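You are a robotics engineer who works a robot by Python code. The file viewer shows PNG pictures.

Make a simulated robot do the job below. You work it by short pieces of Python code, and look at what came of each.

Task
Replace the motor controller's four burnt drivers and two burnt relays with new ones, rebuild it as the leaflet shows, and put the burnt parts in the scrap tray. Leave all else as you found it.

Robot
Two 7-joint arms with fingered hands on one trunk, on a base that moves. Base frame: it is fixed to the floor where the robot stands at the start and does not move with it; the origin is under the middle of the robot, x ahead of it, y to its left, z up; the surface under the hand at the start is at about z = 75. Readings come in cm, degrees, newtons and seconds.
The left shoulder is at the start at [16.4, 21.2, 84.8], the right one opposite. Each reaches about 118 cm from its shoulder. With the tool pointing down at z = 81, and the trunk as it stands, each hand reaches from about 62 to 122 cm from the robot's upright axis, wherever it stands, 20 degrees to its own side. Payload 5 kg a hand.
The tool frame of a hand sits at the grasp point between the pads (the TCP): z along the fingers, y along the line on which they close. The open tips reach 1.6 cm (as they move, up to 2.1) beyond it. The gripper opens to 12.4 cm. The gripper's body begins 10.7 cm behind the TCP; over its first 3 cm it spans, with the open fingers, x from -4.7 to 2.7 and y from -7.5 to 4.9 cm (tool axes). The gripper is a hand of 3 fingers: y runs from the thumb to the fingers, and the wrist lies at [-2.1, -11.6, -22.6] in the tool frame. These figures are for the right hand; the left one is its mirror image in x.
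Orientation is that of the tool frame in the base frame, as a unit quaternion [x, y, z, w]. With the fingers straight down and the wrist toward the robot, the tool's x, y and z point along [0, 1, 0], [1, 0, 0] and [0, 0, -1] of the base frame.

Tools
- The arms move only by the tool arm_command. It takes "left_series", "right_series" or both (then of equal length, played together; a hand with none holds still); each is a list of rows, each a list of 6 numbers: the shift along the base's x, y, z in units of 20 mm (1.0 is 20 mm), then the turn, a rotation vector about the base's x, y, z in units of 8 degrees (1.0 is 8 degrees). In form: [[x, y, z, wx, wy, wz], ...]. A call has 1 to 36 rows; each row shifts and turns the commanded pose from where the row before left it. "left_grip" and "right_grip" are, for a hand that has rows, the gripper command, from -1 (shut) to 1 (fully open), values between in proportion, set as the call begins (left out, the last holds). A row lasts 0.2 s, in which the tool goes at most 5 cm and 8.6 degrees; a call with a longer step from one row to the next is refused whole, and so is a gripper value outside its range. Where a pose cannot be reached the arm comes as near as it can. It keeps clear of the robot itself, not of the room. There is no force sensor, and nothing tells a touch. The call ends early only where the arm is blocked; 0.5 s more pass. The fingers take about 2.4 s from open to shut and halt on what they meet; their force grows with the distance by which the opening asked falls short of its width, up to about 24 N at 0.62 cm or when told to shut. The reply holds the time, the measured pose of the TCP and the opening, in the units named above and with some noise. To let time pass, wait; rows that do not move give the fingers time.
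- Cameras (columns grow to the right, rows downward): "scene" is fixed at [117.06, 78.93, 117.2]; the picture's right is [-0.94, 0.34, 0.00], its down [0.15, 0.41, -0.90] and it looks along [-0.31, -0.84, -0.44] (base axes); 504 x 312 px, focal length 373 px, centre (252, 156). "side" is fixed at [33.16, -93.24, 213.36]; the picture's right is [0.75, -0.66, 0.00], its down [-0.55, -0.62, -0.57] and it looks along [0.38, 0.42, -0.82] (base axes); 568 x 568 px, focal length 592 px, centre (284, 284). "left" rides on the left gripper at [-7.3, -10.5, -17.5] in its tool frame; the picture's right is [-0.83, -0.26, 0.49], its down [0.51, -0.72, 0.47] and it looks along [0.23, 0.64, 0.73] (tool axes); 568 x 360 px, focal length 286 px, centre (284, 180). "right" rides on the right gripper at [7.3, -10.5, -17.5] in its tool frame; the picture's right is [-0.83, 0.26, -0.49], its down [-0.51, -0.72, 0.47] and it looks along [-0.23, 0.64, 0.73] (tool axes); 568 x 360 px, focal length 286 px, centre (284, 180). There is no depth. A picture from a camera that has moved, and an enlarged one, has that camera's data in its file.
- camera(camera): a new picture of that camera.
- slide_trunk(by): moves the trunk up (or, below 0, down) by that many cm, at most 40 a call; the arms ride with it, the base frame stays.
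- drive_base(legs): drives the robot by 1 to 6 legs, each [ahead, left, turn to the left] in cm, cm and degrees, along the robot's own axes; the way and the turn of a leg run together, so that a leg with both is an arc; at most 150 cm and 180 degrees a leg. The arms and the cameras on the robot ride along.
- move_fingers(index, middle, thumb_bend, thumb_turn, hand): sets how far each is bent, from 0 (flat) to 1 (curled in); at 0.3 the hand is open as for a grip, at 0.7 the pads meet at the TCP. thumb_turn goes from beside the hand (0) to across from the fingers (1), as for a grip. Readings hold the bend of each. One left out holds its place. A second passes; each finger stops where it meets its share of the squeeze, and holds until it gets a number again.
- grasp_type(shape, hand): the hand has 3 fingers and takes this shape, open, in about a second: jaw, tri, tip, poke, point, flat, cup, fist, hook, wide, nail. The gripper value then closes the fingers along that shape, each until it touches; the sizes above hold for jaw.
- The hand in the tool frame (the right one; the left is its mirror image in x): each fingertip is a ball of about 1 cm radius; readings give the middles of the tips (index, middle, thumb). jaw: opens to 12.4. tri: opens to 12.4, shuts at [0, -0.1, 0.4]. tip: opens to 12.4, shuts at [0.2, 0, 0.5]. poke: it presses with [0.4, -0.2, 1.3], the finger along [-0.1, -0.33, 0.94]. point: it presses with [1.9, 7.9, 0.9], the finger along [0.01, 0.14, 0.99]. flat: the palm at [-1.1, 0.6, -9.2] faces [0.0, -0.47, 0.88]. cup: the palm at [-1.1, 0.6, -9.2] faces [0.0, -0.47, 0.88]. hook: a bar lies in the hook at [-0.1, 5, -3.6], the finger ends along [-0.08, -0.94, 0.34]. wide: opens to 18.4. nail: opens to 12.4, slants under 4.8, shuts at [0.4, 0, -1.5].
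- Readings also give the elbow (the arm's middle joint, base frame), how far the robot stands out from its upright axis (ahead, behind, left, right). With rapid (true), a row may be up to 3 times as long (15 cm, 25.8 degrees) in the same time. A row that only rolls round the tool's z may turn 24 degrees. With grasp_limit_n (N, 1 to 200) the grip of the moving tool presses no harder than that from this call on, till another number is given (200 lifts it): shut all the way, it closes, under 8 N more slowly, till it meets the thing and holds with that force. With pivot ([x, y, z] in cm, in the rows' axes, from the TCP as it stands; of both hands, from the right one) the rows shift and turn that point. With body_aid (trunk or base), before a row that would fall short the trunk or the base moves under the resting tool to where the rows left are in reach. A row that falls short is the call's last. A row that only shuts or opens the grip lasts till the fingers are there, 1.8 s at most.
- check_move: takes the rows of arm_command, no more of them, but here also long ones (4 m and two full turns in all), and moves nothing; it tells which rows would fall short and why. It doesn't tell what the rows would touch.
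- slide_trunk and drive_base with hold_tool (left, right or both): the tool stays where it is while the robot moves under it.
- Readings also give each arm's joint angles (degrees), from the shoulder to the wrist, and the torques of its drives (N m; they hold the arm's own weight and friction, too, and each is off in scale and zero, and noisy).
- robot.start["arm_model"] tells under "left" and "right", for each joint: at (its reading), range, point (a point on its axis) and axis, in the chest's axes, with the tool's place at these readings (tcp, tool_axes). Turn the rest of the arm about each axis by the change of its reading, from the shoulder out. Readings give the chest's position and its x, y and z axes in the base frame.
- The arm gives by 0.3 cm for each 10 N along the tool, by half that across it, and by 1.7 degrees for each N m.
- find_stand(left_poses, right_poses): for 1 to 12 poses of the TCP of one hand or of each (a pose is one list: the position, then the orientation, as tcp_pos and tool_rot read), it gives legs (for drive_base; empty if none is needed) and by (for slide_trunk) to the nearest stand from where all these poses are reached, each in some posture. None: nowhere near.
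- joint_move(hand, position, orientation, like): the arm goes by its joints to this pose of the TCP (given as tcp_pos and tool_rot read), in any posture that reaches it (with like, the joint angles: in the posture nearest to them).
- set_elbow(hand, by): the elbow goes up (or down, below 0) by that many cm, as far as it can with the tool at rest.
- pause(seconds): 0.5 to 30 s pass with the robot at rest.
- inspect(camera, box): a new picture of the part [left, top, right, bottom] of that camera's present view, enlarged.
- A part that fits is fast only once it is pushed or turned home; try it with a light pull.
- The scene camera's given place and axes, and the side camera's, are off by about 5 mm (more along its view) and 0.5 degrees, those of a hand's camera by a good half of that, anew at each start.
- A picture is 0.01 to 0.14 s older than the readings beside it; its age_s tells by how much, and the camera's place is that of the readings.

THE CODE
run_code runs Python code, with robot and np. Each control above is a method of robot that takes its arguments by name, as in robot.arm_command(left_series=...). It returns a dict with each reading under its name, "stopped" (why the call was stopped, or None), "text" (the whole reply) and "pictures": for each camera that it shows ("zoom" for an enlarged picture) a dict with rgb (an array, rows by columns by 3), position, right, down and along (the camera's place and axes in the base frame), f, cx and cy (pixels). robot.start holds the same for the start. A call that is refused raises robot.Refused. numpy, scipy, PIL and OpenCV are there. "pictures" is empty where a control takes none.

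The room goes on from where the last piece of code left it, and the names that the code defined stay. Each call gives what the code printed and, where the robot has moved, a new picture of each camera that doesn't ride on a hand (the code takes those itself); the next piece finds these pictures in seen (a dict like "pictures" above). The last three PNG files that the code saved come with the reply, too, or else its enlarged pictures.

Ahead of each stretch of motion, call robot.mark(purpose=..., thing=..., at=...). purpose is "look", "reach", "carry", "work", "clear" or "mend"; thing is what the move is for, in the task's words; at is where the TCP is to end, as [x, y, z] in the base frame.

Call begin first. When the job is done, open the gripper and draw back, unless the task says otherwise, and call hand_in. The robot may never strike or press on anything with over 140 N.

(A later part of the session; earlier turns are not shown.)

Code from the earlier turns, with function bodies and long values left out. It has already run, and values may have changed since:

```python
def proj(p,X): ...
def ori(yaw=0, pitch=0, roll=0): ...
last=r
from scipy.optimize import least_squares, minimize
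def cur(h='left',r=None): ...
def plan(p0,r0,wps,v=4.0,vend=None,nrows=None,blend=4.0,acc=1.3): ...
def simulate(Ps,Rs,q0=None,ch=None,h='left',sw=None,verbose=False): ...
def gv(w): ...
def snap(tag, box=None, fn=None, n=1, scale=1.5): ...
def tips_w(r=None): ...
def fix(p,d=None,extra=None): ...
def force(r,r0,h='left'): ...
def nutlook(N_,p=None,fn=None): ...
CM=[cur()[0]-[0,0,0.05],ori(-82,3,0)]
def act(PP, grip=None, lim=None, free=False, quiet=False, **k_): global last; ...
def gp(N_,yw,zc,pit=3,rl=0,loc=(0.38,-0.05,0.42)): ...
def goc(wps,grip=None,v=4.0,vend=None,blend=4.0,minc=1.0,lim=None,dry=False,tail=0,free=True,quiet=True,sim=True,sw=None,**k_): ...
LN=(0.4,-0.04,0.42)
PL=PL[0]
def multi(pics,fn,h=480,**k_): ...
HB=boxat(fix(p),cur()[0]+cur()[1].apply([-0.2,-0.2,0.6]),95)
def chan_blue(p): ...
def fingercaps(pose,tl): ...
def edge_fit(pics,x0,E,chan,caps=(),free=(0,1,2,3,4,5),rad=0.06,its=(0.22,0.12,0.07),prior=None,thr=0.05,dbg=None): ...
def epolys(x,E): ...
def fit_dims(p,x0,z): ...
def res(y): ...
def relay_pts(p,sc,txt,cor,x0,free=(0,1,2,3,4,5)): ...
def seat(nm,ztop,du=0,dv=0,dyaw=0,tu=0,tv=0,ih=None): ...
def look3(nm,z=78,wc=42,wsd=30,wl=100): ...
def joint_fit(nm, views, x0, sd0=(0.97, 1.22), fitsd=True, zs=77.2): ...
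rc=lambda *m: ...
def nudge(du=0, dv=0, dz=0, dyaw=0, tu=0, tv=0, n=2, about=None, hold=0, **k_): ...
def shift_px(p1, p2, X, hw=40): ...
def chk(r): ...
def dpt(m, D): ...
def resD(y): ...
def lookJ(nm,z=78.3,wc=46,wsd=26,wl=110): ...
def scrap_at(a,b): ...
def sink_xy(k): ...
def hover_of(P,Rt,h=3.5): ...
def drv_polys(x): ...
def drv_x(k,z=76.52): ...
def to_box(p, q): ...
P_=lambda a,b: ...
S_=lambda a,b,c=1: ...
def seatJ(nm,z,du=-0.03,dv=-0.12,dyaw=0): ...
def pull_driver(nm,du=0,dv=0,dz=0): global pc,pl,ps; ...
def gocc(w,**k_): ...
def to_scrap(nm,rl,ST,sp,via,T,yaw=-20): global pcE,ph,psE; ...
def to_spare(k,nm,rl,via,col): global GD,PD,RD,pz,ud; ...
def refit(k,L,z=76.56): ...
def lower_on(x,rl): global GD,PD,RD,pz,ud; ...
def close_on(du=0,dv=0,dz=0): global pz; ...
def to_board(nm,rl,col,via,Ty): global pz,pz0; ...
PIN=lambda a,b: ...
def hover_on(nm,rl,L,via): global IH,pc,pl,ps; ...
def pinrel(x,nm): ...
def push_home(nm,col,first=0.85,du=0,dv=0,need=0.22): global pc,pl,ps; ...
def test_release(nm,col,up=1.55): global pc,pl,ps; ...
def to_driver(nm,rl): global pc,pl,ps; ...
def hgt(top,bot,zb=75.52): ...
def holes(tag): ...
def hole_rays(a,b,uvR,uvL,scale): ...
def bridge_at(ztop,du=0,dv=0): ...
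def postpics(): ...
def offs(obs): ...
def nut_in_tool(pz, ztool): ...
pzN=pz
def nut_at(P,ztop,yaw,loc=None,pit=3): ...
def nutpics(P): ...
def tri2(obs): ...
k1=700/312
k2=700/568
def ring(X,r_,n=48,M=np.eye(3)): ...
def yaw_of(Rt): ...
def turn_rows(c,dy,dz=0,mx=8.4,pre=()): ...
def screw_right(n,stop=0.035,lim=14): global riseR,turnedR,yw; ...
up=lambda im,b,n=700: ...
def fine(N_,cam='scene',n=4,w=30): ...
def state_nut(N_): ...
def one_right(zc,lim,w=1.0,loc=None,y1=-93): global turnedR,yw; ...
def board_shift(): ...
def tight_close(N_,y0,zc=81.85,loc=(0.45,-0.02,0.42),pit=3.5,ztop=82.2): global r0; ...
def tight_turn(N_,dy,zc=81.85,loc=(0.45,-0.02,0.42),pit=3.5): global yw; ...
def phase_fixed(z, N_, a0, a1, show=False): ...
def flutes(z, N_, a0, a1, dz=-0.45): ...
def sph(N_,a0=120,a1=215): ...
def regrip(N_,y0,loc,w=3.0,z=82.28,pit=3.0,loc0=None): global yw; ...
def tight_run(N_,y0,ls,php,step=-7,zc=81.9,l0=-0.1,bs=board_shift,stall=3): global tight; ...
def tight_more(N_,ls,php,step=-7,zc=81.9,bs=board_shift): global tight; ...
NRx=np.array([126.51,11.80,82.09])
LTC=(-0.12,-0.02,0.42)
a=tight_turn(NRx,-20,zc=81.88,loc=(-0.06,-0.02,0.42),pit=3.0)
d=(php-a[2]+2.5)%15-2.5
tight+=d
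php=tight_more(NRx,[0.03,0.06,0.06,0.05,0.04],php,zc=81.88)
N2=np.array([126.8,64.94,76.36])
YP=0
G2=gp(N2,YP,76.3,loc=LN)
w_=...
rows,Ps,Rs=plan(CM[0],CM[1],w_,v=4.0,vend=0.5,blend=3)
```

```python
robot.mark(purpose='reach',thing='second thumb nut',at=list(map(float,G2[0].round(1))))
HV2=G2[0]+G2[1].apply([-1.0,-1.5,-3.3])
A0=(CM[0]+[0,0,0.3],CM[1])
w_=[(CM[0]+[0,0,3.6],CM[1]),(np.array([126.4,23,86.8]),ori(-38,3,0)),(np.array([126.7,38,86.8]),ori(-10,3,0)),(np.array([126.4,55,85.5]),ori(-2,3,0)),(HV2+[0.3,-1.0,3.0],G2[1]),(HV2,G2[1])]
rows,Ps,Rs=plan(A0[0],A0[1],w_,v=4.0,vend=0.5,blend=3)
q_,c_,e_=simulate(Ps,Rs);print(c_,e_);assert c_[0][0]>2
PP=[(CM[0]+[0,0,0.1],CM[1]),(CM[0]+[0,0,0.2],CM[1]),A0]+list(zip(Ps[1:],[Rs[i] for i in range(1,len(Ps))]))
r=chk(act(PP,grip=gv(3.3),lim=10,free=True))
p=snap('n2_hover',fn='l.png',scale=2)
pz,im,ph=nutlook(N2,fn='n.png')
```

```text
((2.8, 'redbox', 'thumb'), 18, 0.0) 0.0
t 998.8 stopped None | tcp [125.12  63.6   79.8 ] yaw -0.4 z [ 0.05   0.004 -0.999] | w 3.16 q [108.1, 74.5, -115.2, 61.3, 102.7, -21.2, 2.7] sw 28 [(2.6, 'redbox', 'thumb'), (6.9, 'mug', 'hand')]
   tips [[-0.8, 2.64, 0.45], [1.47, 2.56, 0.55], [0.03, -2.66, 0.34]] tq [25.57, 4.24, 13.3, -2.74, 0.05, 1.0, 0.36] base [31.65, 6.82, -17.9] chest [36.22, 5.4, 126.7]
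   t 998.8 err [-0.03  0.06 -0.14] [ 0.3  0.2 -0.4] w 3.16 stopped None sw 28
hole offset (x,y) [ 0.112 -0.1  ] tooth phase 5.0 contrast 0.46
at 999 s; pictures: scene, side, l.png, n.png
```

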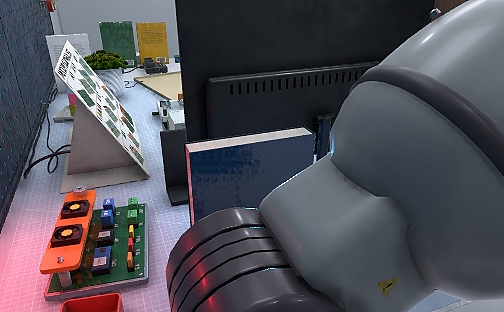

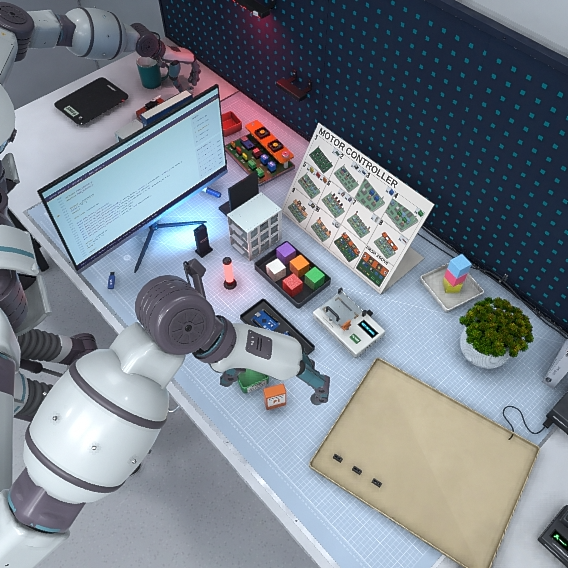

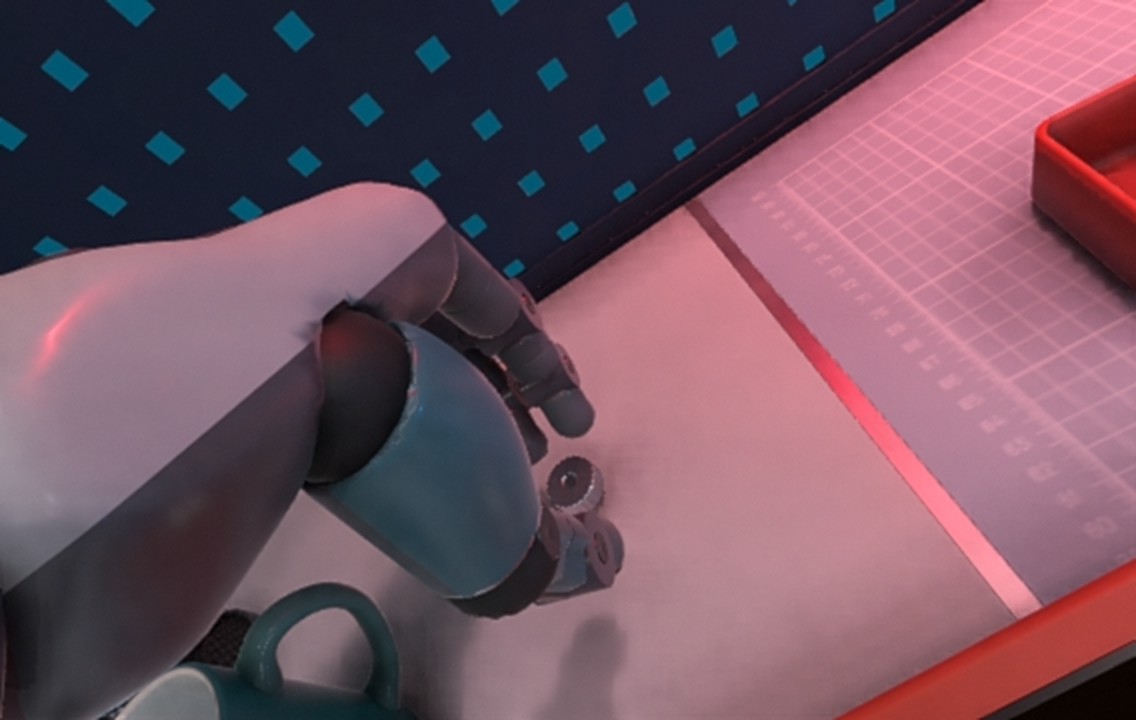

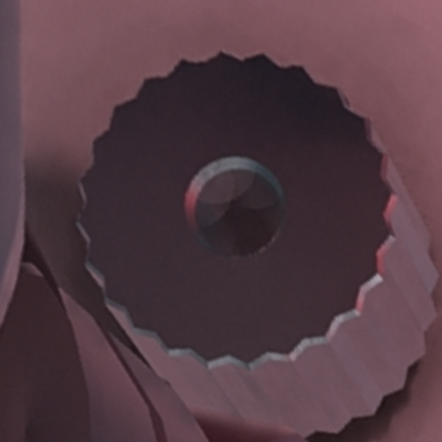

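```python
N2=np.array([126.92,64.86,76.36]);G2=gp(N2,0,76.36,loc=(0.42,0.0,0.42));r0=last
r=chk(goc([(G2[0]+[-0.1,-0.05,2.0],G2[1]),G2],v=1.5,vend=0.3,blend=1.0,quiet=False))
print(force(r,r0).round(1),tips_w().round(2))
pz=snap('nut2',HB);tp,Rt=cur();c,_=nut_in_tool(pz,tp[2]-76.36);print(c)
multi([pz],'a.png',h=600)
```

```text
plan 4 rows; min clearance ((2.6, 'redbox', 'thumb'), 4, 0.0) ik err 0.0 q end [ 101.   70. -110.   53.  114.  -20.   -8.]
t 1000.0 stopped None | tcp [127.02  64.43  76.85] yaw 0.2 z [ 0.052 -0.001 -0.999] | w 3.16 q [100.2, 70.2, -109.4, 52.7, 113.9, -20.5, -8.2] sw 29 [(2.6, 'redbox', 'thumb'), (5.4, 'mug', 'hand')]
   tips [[-0.8, 2.64, 0.45], [1.47, 2.56, 0.55], [0.03, -2.66, 0.34]] tq [26.26, 9.99, 10.03, -3.52, 0.04, 0.85, 0.05] base [31.65, 6.82, -17.9] chest [36.23, 5.38, 126.71]
   t 1000.0 err [ 0.12 -0.01  0.07] [-0.1  0.   0.2] w 3.16 stopped None sw 29
[-3.5  2.7  2.5] [[129.68  63.64  76.54]
 [129.6   65.91  76.43]
 [124.38  64.45  76.37]]
[0.269 0.253 0.49 ]
at 1000 s; pictures: scene, side, a.png
```

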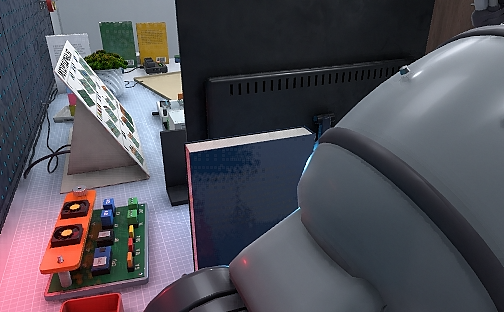

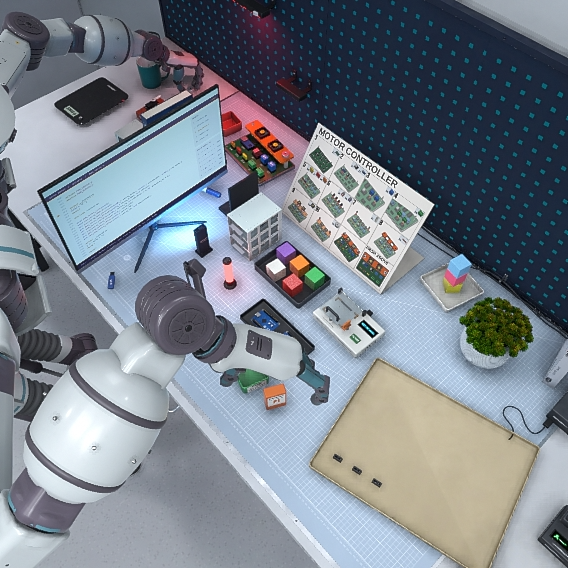

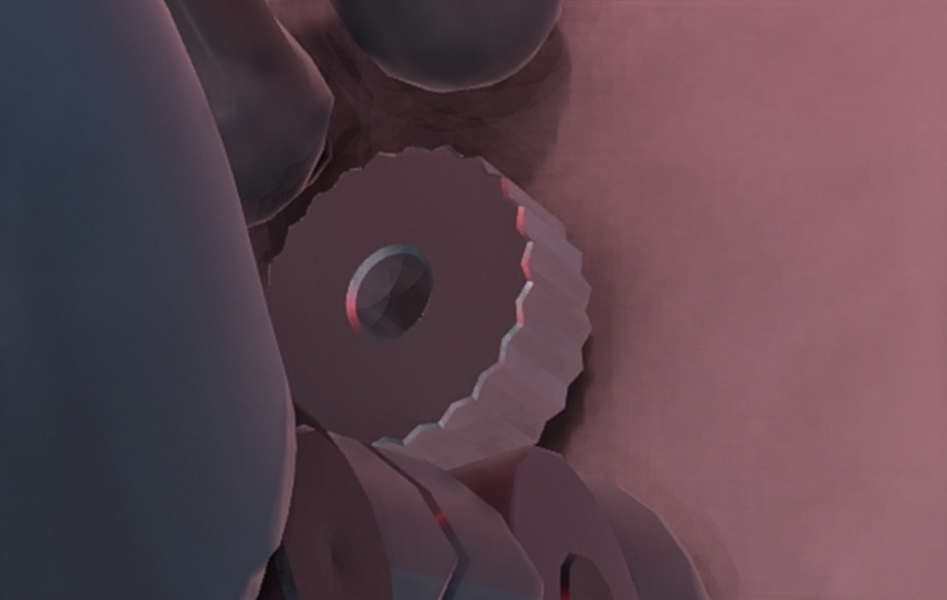

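```python
d=Rt.apply([c[0]-0.36,c[1]+0.0,0]);d[2]=-0.2;print(d);r0=last
r=chk(act([(CM[0]+d,CM[1])]*5,grip=gv(1.0),lim=9));print(force(r,r0).round(1),tips_w().round(2))
pz=snap('nutc',HB);c,im=nut_in_tool(pz,cur()[0][2]-76.36);print(c)
multi([pz,pzN],'a.png',h=560)
```

```text
[ 0.253 -0.09  -0.2  ]
t 1001.2 stopped None | tcp [127.07  64.3   76.72] yaw 0.0 z [ 0.051  0.    -0.999] | w 1.78 q [101.5, 69.6, -111.8, 52.1, 116.2, -20.0, -9.4] sw 31 [(2.8, 'redbox', 'thumb'), (5.4, 'mug', 'hand')]
   tips [[-0.96, 1.6, 0.36], [1.68, 1.84, 0.46], [-0.03, -1.81, 0.31]] tq [26.16, 9.77, 11.11, -3.17, 0.23, 0.99, 0.2] base [31.65, 6.82, -17.9] chest [36.21, 5.36, 126.65]
   t 1001.2 err [-0.12 -0.05  0.12] [ 0.   0.1 -0. ] w 1.78 stopped None sw 31
[ 0.1 -0.9  1. ] [[128.69  63.34  76.44]
 [128.93  65.98  76.35]
 [125.28  64.27  76.32]]
[0.349 0.169 0.36 ]
at 1001 s; pictures: scene, side, a.png
```

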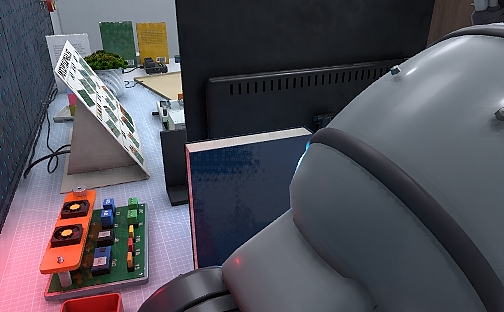

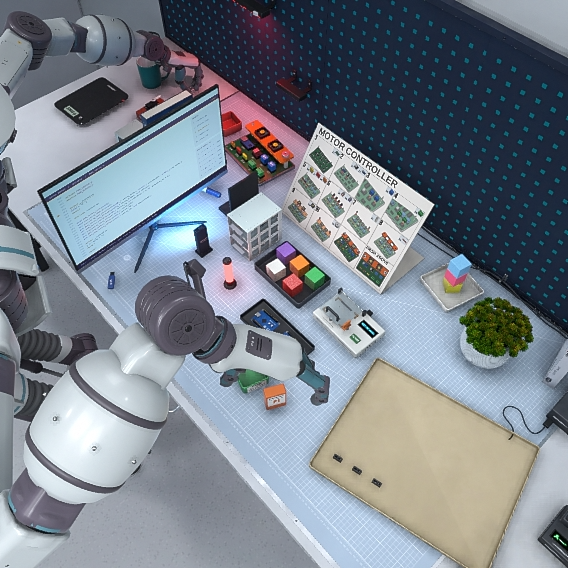

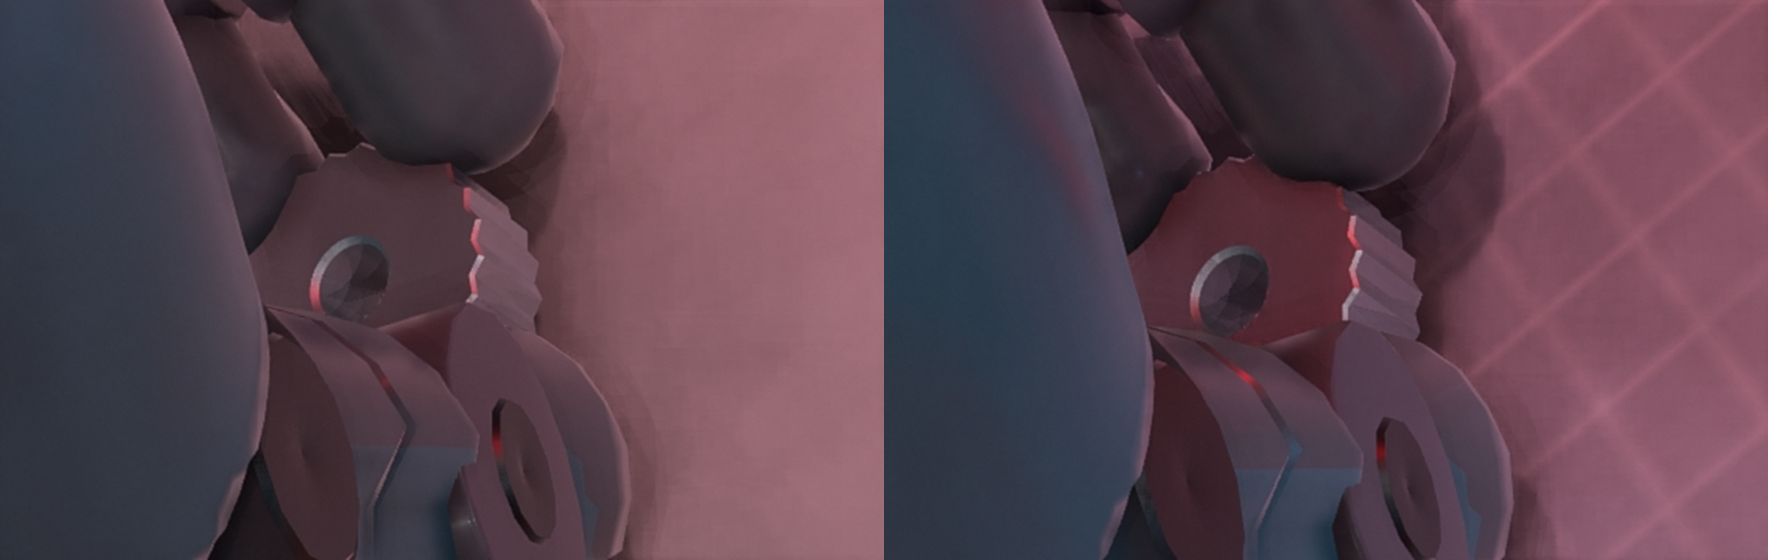

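```python
LNH=np.array([0.43,0.13,0.42]);pzN2=pz
HN=nut_at(PL,83.3,54)
w_=[(CM[0]+[0,0,8.0],CM[1]),(np.array([127.3,48,87]),ori(12,3,0)),(np.array([128.2,36,87]),ori(40,3,0)),(HN[0]+[0,0.5,1.6],HN[1]),HN]
rows,Ps,Rs=plan(CM[0],CM[1],w_,v=3.5,vend=0.4,blend=3)
print(simulate(Ps,Rs,verbose=True));print(robot.check_move(left_series=rows)['text'])
REFP=postpics();multi(REFP[:2],'a.png',h=700)
```

```text
1 [127.194  64.346  77.939] [ 104.   70. -113.   53.  114.  -21.   -7.] 0.0 30 [(3.2, 'redbox', 'thumb'), (5.7, 'mug', 'hand')]
2 [127.194  64.346  80.431] [ 107.   72. -114.   56.  110.  -23.   -4.] 0.0 28 [(4.5, 'redbox', 'thumb'), (6.5, 'mug', 'hand')]
3 [127.196  63.98   83.395] [ 112.   74. -115.   59.  105.  -25.    0.] 0.0 25 [(6.8, 'redbox', 'thumb'), (7.7, 'mug', 'hand')]
4 [127.21   61.933  84.929] [ 115.   74. -117.   63.   95.  -26.   12.] 0.0 24 [(7.9, 'wall', 'hand'), (8.1, 'redbox', 'thumb')]
5 [127.231  58.693  85.433] [ 118.   74. -118.   68.   83.  -28.   27.] 0.0 23 [(7.9, 'wall', 'hand'), (8.5, 'redbox', 'thumb')]
6 [127.252  55.424  85.912] [ 119.   74. -118.   72.   73.  -31.   39.] 0.0 22 [(7.7, 'book', 'cam'), (7.9, 'wall', 'hand')]
7 [127.273  52.155  86.391] [ 119.   73. -118.   76.   65.  -35.   50.] 0.0 21 [(6.0, 'book', 'cam'), (8.0, 'wall', 'hand')]
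8 [127.316  48.936  86.817] [ 120.   72. -117.   79.   60.  -38.   58.] 0.0 20 [(5.8, 'book', 'cam'), (8.0, 'wall', 'hand')]
9 [127.456  45.94   86.996] [ 119.   69. -117.   81.   55.  -44.   69.] 0.0 19 [(6.3, 'book', 'wrist'), (7.9, 'wall', 'hand')]
10 [127.667  43.105  87.   ] [ 119.   67. -116.   82.   52.  -51.   79.] 0.0 19 [(5.6, 'book', 'wrist'), (7.9, 'wall', 'hand')]
11 [127.88   40.273  87.   ] [ 119.   63. -116.   82.   51.  -57.   87.] 0.0 19 [(5.9, 'book', 'wrist'), (7.8, 'wall', 'hand')]
12 [128.093  37.455  86.965] [ 118.   60. -115.   82.   51.  -64.   94.] 0.0 19 [(6.9, 'book', 'hand'), (7.8, 'wall', 'hand')]
13 [128.313  34.786  86.574] [ 117.   56. -115.   80.   52.  -69.  101.] 0.0 19 [(7.5, 'lamp1', 'hand'), (7.9, 'wall', 'hand')]
14 [128.509  32.621  85.935] [ 116.   52. -114.   78.   54.  -73.  106.] 0.0 20 [(5.8, 'lamp1', 'hand'), (7.7, 'monitor', 'wrist')]
15 [128.654  31.022  85.396] [ 115.   50. -114.   76.   55.  -76.  110.] 0.0 20 [(4.7, 'lamp1', 'hand'), (7.0, 'monitor', 'fore5')]
16 [128.69   30.361  84.405] [ 115.   48. -114.   75.   55.  -76.  111.] 0.0 20 [(4.3, 'lamp1', 'hand'), (6.5, 'monitor', 'fore9')]
17 [128.69   30.145  83.713] [ 114.   48. -114.   74.   55.  -76.  111.] 0.0 20 [(4.2, 'lamp1', 'hand'), (6.3, 'monitor', 'fore15')]
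(array([ 114.039,   47.976, -113.957,   74.137,   55.125,  -75.866,  111.141]), ((3.2, 'redbox', 'thumb'), 1, 0.0), 0.0)
every row is in reach
left fingertips at the last pose, as now bent (base frame): [[130.3, 30.9, 83.4], [128.4, 32.5, 83.3], [127.7, 28.6, 83.3]]
at 1001 s; pictures: scene, side, a.png
```

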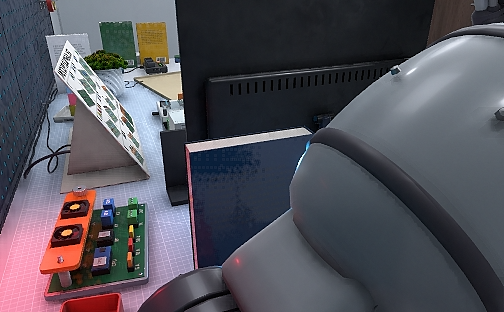

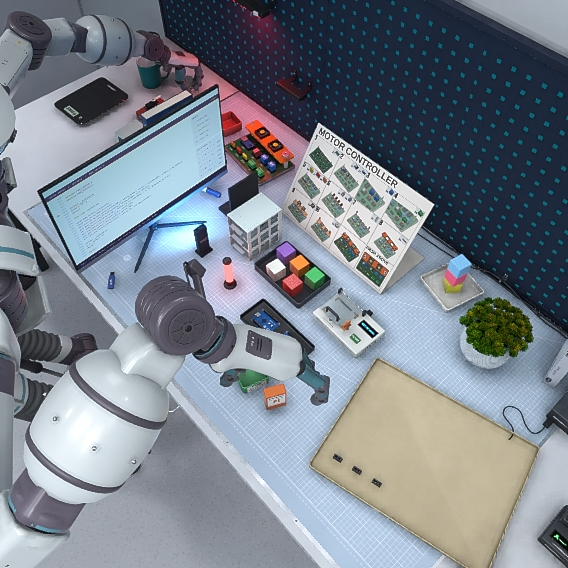

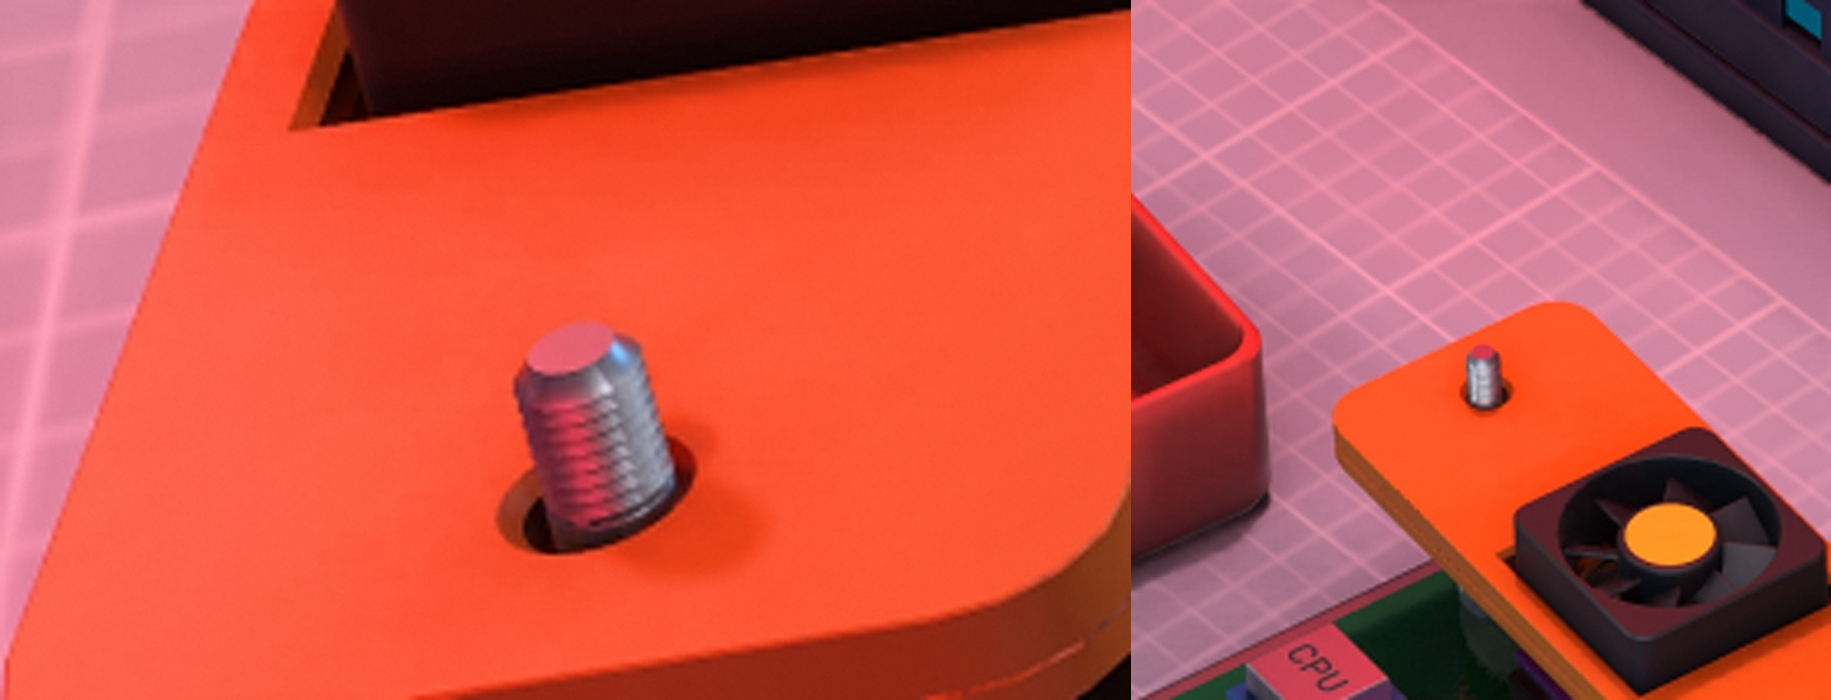

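```python
PLt,e=tri2([(REFP[0],570/k1,349/k1),(REFP[1],353/k2,352/k2)]);print(PLt,e)
HN=nut_at(PLt,83.3,54);w_[-2:]=[(HN[0]+[0,0.5,1.6],HN[1]),HN]
robot.mark(purpose='carry',thing='thumb nut to the left post',at=list(map(float,HN[0].round(1))))
r=gocc(w_,v=3.5,vend=0.4,blend=3)
pl,pc,ps=nutpics(PL)
c,im=nut_in_tool(pl,0.36);print(c)
multi([pl,pzN2],'a.png',h=560);multi([pc,ps],'b.png',h=700)
```

```text
[128.444  30.469  81.619] [array([-2.1, -0.6]), array([-0.8,  0.8])]
plan 17 rows; min clearance ((3.2, 'redbox', 'thumb'), 1, 0.0) ik err 0.0 q end [ 114.   48. -114.   74.   55.  -76.  111.]
t 1005.1 stopped None | tcp [128.59  30.06  83.71] yaw 53.7 z [ 0.03   0.041 -0.999] | w 1.85 q [116.2, 47.5, -117.3, 74.5, 56.7, -74.6, 112.0] sw 23 [(4.1, 'lamp1', 'hand'), (6.0, 'monitor', 'fore15')]
   tips [[-0.96, 1.6, 0.36], [1.49, 1.81, 0.59], [0.02, -1.83, 0.33]] tq [40.44, -1.09, 14.97, -2.18, -1.16, -0.3, 0.32] base [31.65, 6.83, -17.9] chest [36.24, 5.24, 126.65]
   t 1005.1 err [-0.11 -0.03 -0.  ] [-0.1  0.  -0.3] w 1.85 stopped None sw 23
[0.345 0.112 0.36 ]
at 1005 s; pictures: scene, side, a.png, b.png
```

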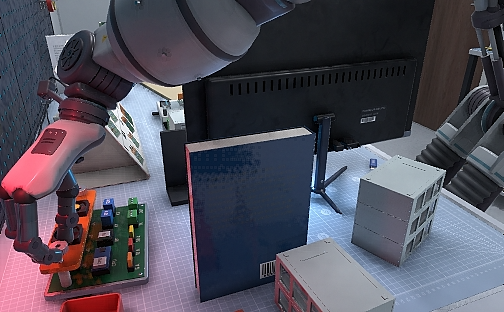

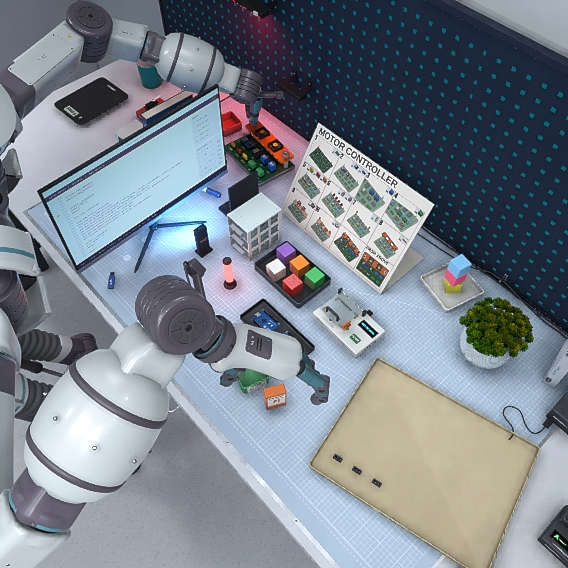

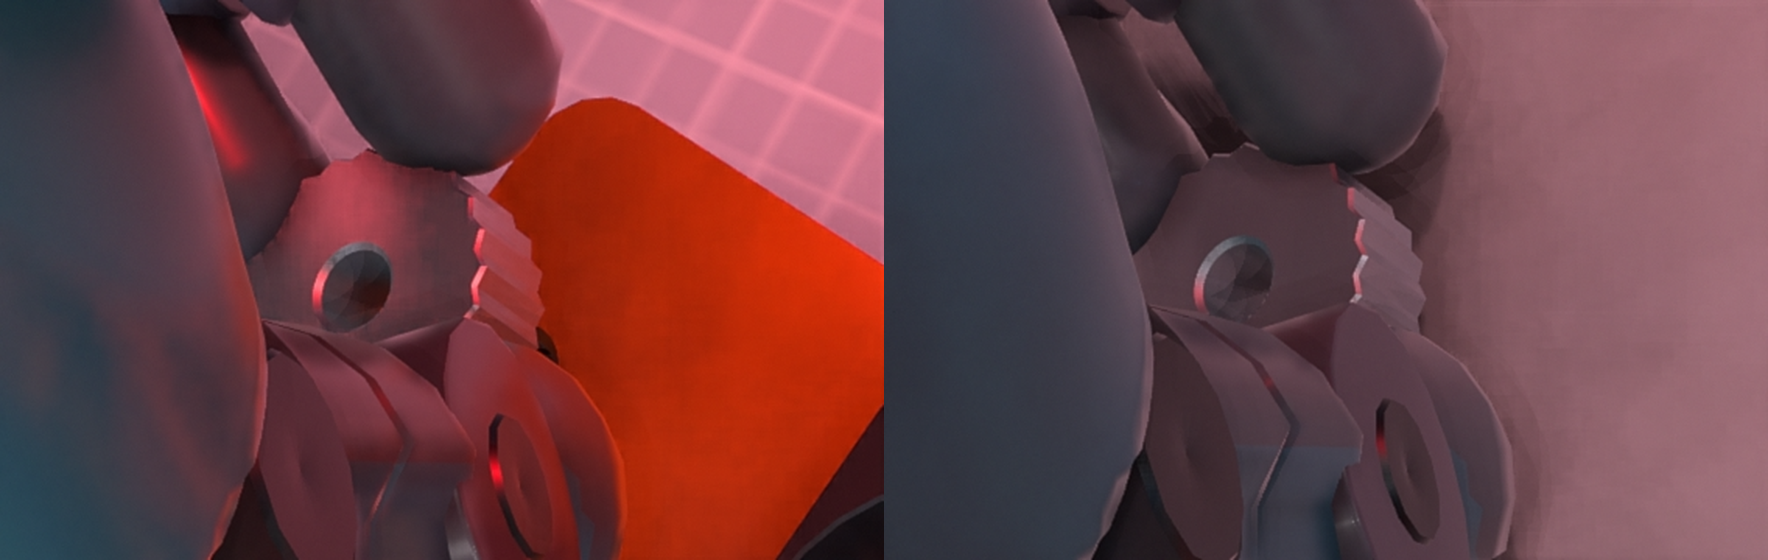

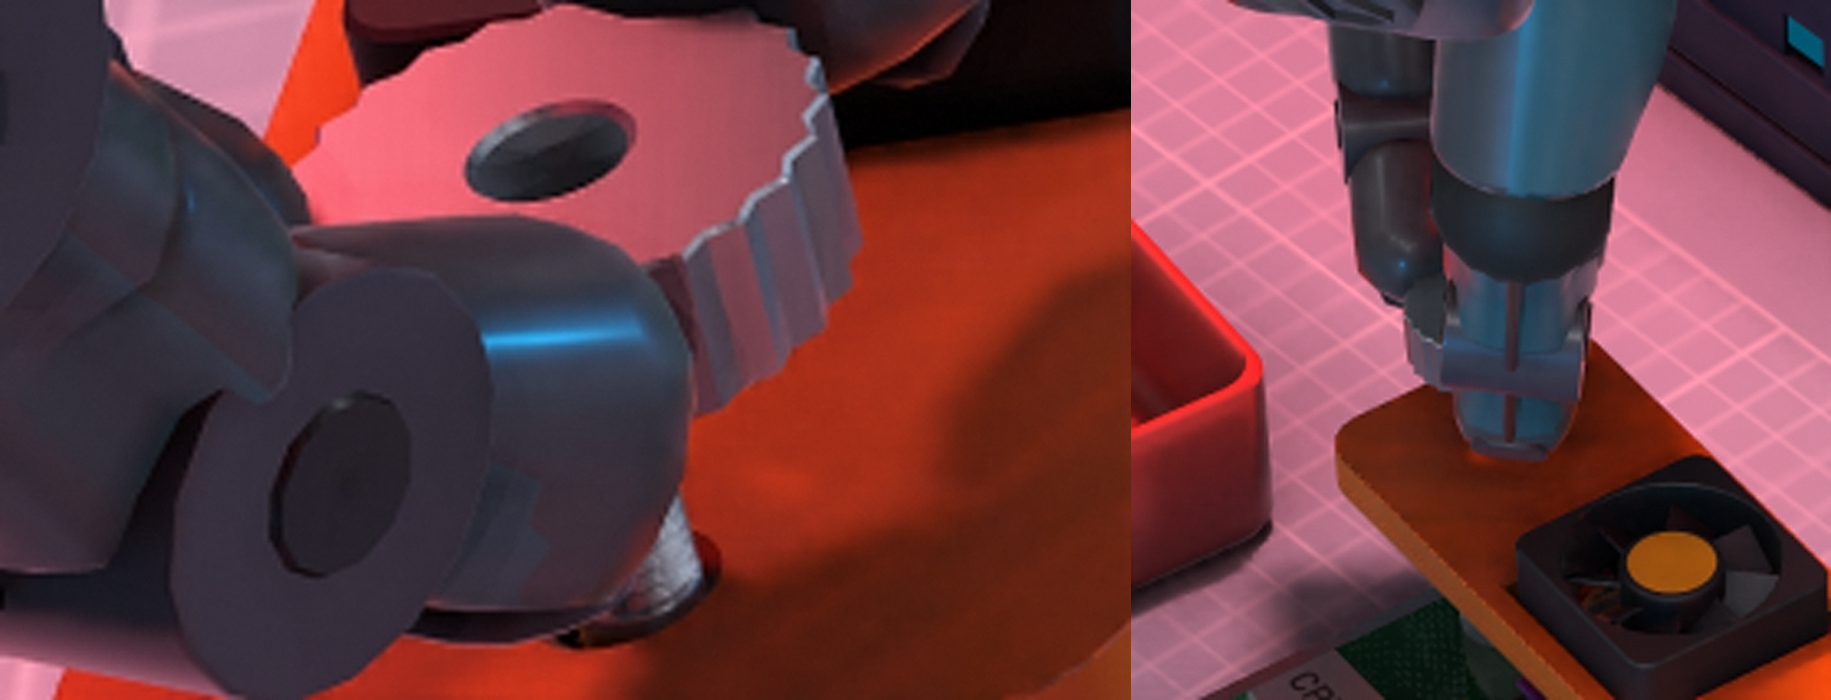

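```python
def nut_offs(pc,ps,uv,edge,post,refs):
    fc,fs=fix(pc),fix(ps)
    oc=(np.array(refs[0][1])/k1-proj(fix(refs[0][0]),post))*fc['f']/refs[0][0]['f'];os_=(np.array(refs[1][1])/k2-proj(fix(refs[1][0]),post))*fs['f']/refs[1][0]['f']
    def res(X):
        a=(proj(fc,X)+oc)*k1-np.array(uv);e_=min(proj(fs,Y)[0] for Y in ring(X-[0,0,0.1],1.225));return np.r_[a,((e_+os_[0])*k2-edge)*3]
    s=least_squares(res,post+[0,0,1.6]);return s.x
Xn=nut_offs(pc,ps,(551,151),1404.5-1131,PLt,[(REFP[0],(570,349)),(REFP[1],(353,352))]);print(Xn,Xn-PLt)
tp,Rt=cur();print('by hand',tp+Rt.apply([0.43,0.08,0.42])-PLt,CM[0]+CM[1].apply([0.43,0.08,0.42])-PLt)
multi([pc,ps],'b.png',h=700,polys=[ring(Xn,1.2),ring(Xn,0.385),ring(Xn-[0,0,0.97],1.2)])
```

```text
[128.3   30.4   83.37] [-0.144 -0.069  1.751]
by hand [-0.141 -0.073  1.675] [-0.069 -0.052  1.677]
at 1005 s; pictures: b.png
```

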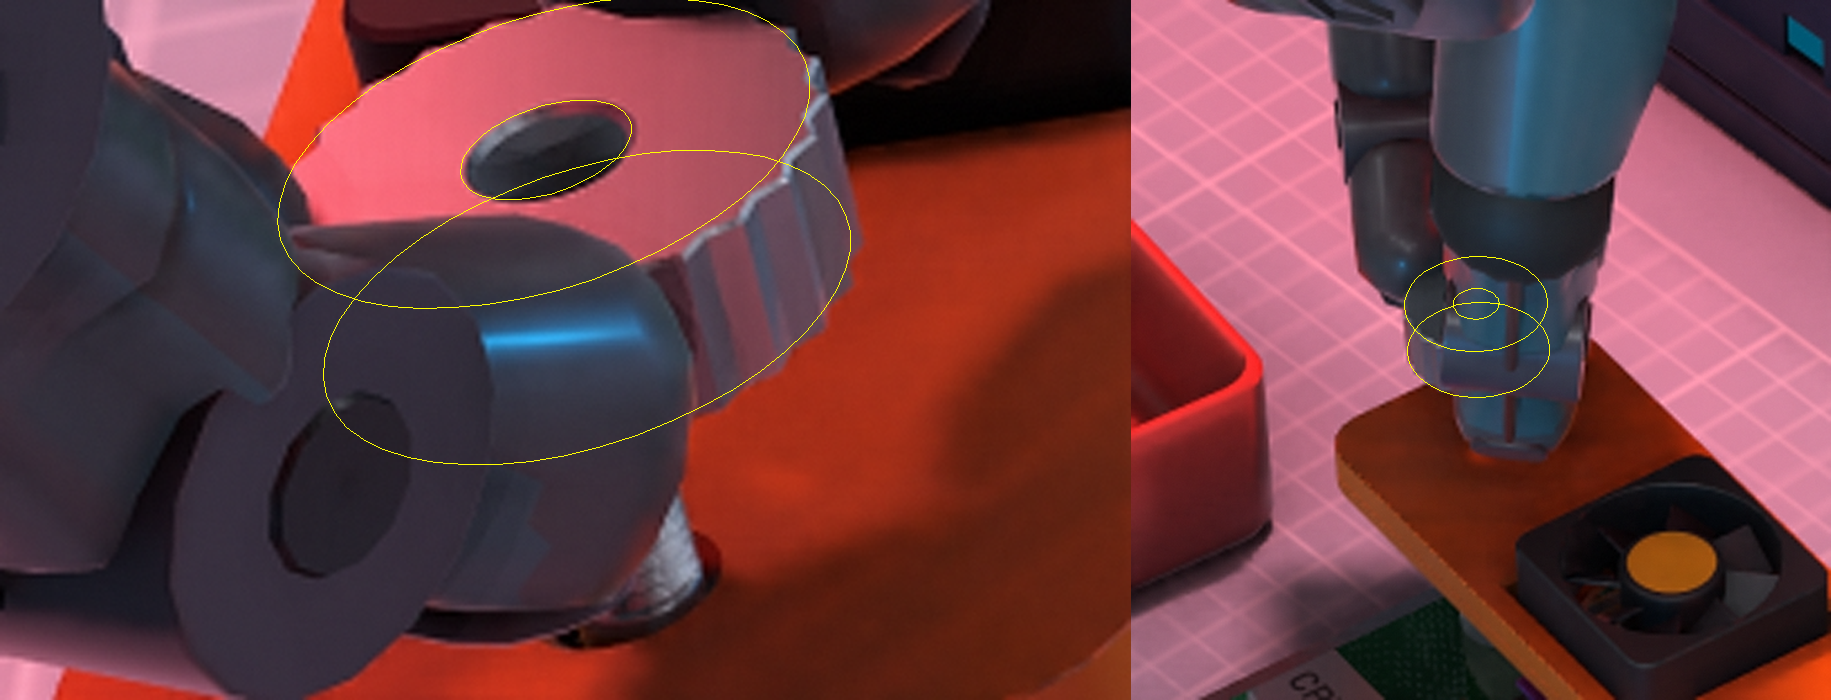

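```python
r0=last
A=CM[0]+[0.14,0.07,-0.1]
r=chk(act([(A,CM[1]),(A+[0,0,-0.2],CM[1]),(A+[0,0,-0.47],CM[1]),(A+[0,0,-0.72],CM[1])],quiet=True));print(force(r,r0).round(1),r['left_fingertips'])
pl,pc,ps=nutpics(PL)
c,im=nut_in_tool(pl,0.36);print(c)
Xg=np.array([128.43,30.47,82.52])
multi([pl],'a.png',h=500);multi([pc,ps],'b.png',h=700,polys=[ring(Xg,1.2),ring(Xg,0.385),ring(Xg-[0,0,0.97],1.2)])
```

```text
t 1006.2 err [-0.07 -0.15  0.03] [-0.   0.1 -0.2] w 1.88 stopped None sw 23
[-0.5  0.9 -0. ] [[-0.78, 1.53, 0.44], [1.49, 1.81, 0.59], [0.02, -1.83, 0.33]]
[0.354 0.106 0.36 ]
at 1006 s; pictures: scene, side, a.png, b.png
```

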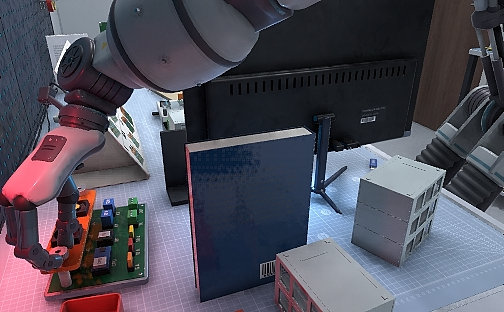

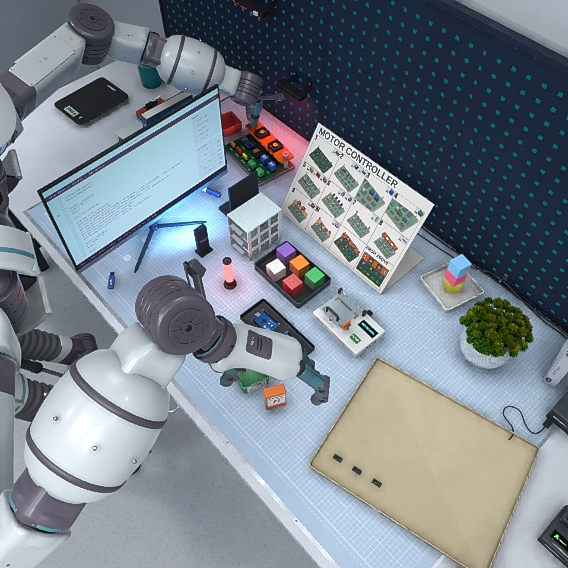

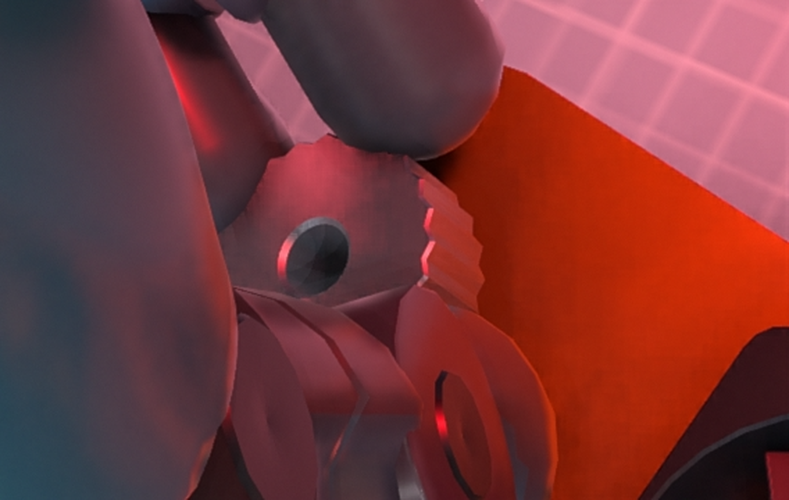

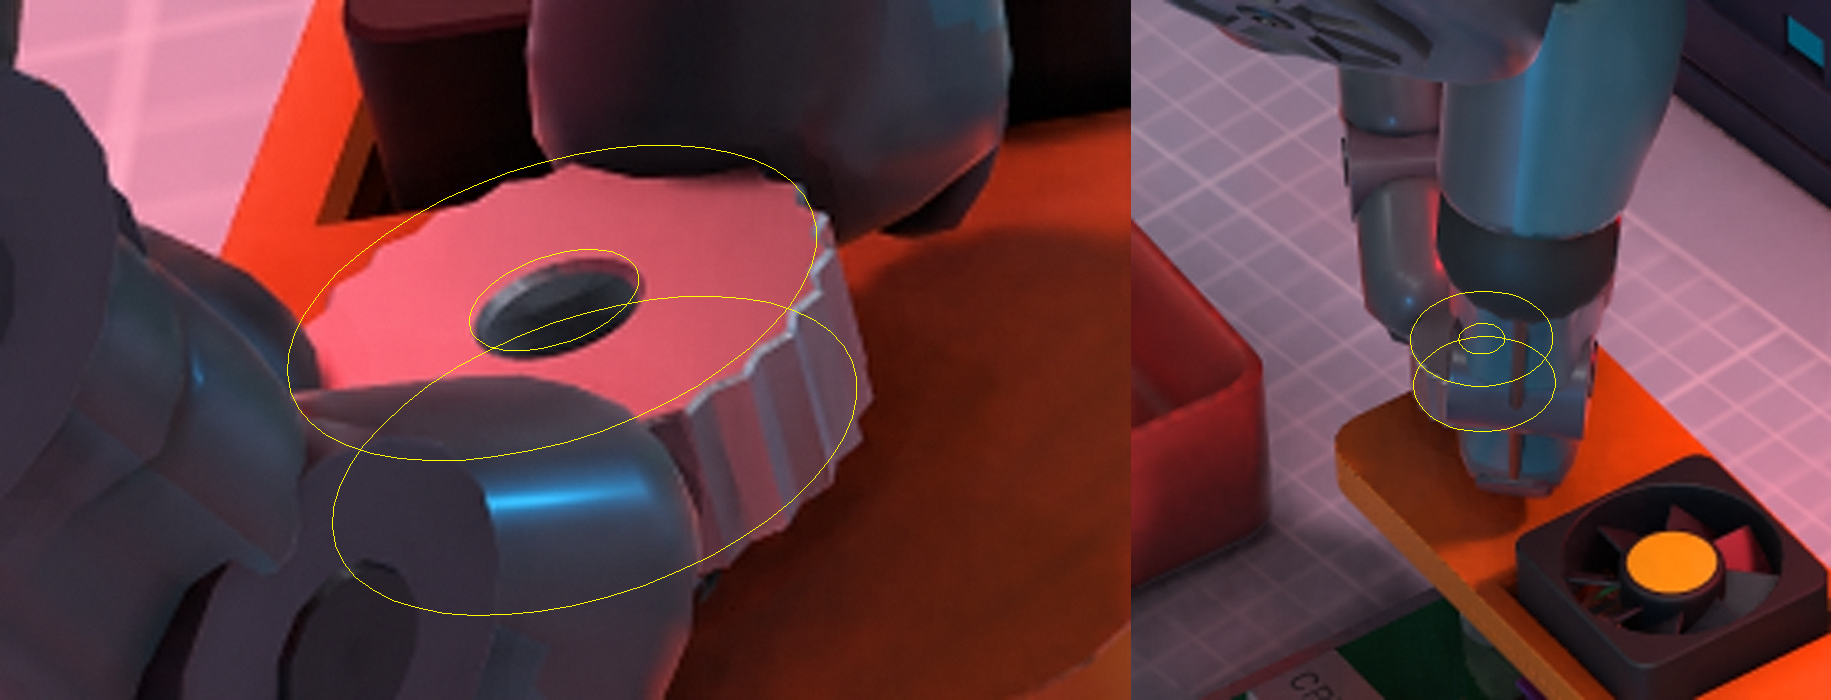

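```python
AX=np.array([128.43,30.49,82.5])
print('loc by CM',CM[1].inv().apply(AX-CM[0]),'by reading',cur()[1].inv().apply(AX-cur()[0]))
locA=np.array([0.43,0.10,0.42]);cA=CM[0]+CM[1].apply(locA);print(cA)
PP=turn_rows(cA,-82-yaw_of(CM[1]),dz=-0.05,pre=(-0.15,))
q_,c_,e_=simulate([CM[0]]+[a for a,b in PP],[CM[1]]+[b for a,b in PP]);print(q_,c_,e_);assert c_[0][0]>2 and e_<0.1
robot.mark(purpose='work',thing='left thumb nut (start it on the thread)',at=list(map(float,PP[-1][0].round(1))))
r=chk(act(PP,grip=gv(1.0),lim=11));print(force(r,r0).round(1))
pl,pc,ps=nutpics(PL)
c,im=nut_in_tool(pl,0.36);print(c)
Xg=np.array([128.43,30.49,82.46])
multi([pl],'a.png',h=500);multi([pc,ps],'b.png',h=700,polys=[ring(Xg,1.2),ring(Xg,0.385),ring(Xg-[0,0,0.97],1.2)])
```

```text
loc by CM [0.501 0.033 0.394] by reading [0.531 0.196 0.431]
[128.528  30.503  82.477]
[ 99.058  49.578 -88.354  41.787 132.744 -66.864 -86.435] ((2.1, 'book', 'cam'), 14, 0.0) 0.0
t 1010.1 stopped None | tcp [128.14  30.64  82.9 ] yaw -82.1 z [ 0.016 -0.055 -0.998] | w 1.8 q [99.2, 50.1, -88.6, 42.8, 133.1, -66.2, -86.6] sw 7 [(4.1, 'lamp1', 'hand'), (5.6, 'book', 'cam')]
   tips [[-0.88, 1.56, 0.38], [1.49, 1.82, 0.44], [-0.17, -1.79, 0.31]] tq [40.68, 7.71, 11.7, -0.18, 1.3, 0.71, 0.1] base [31.65, 6.82, -17.9] chest [36.22, 5.2, 126.62]
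   t 1010.1 err [0.06 0.08 0.21] [-0.2 -0.5 -0.1] w 1.8 stopped None sw 7
[ 2.3 -2.2  4.2]
[0.272 0.12  0.36 ]
at 1010 s; pictures: scene, side, a.png, b.png
```

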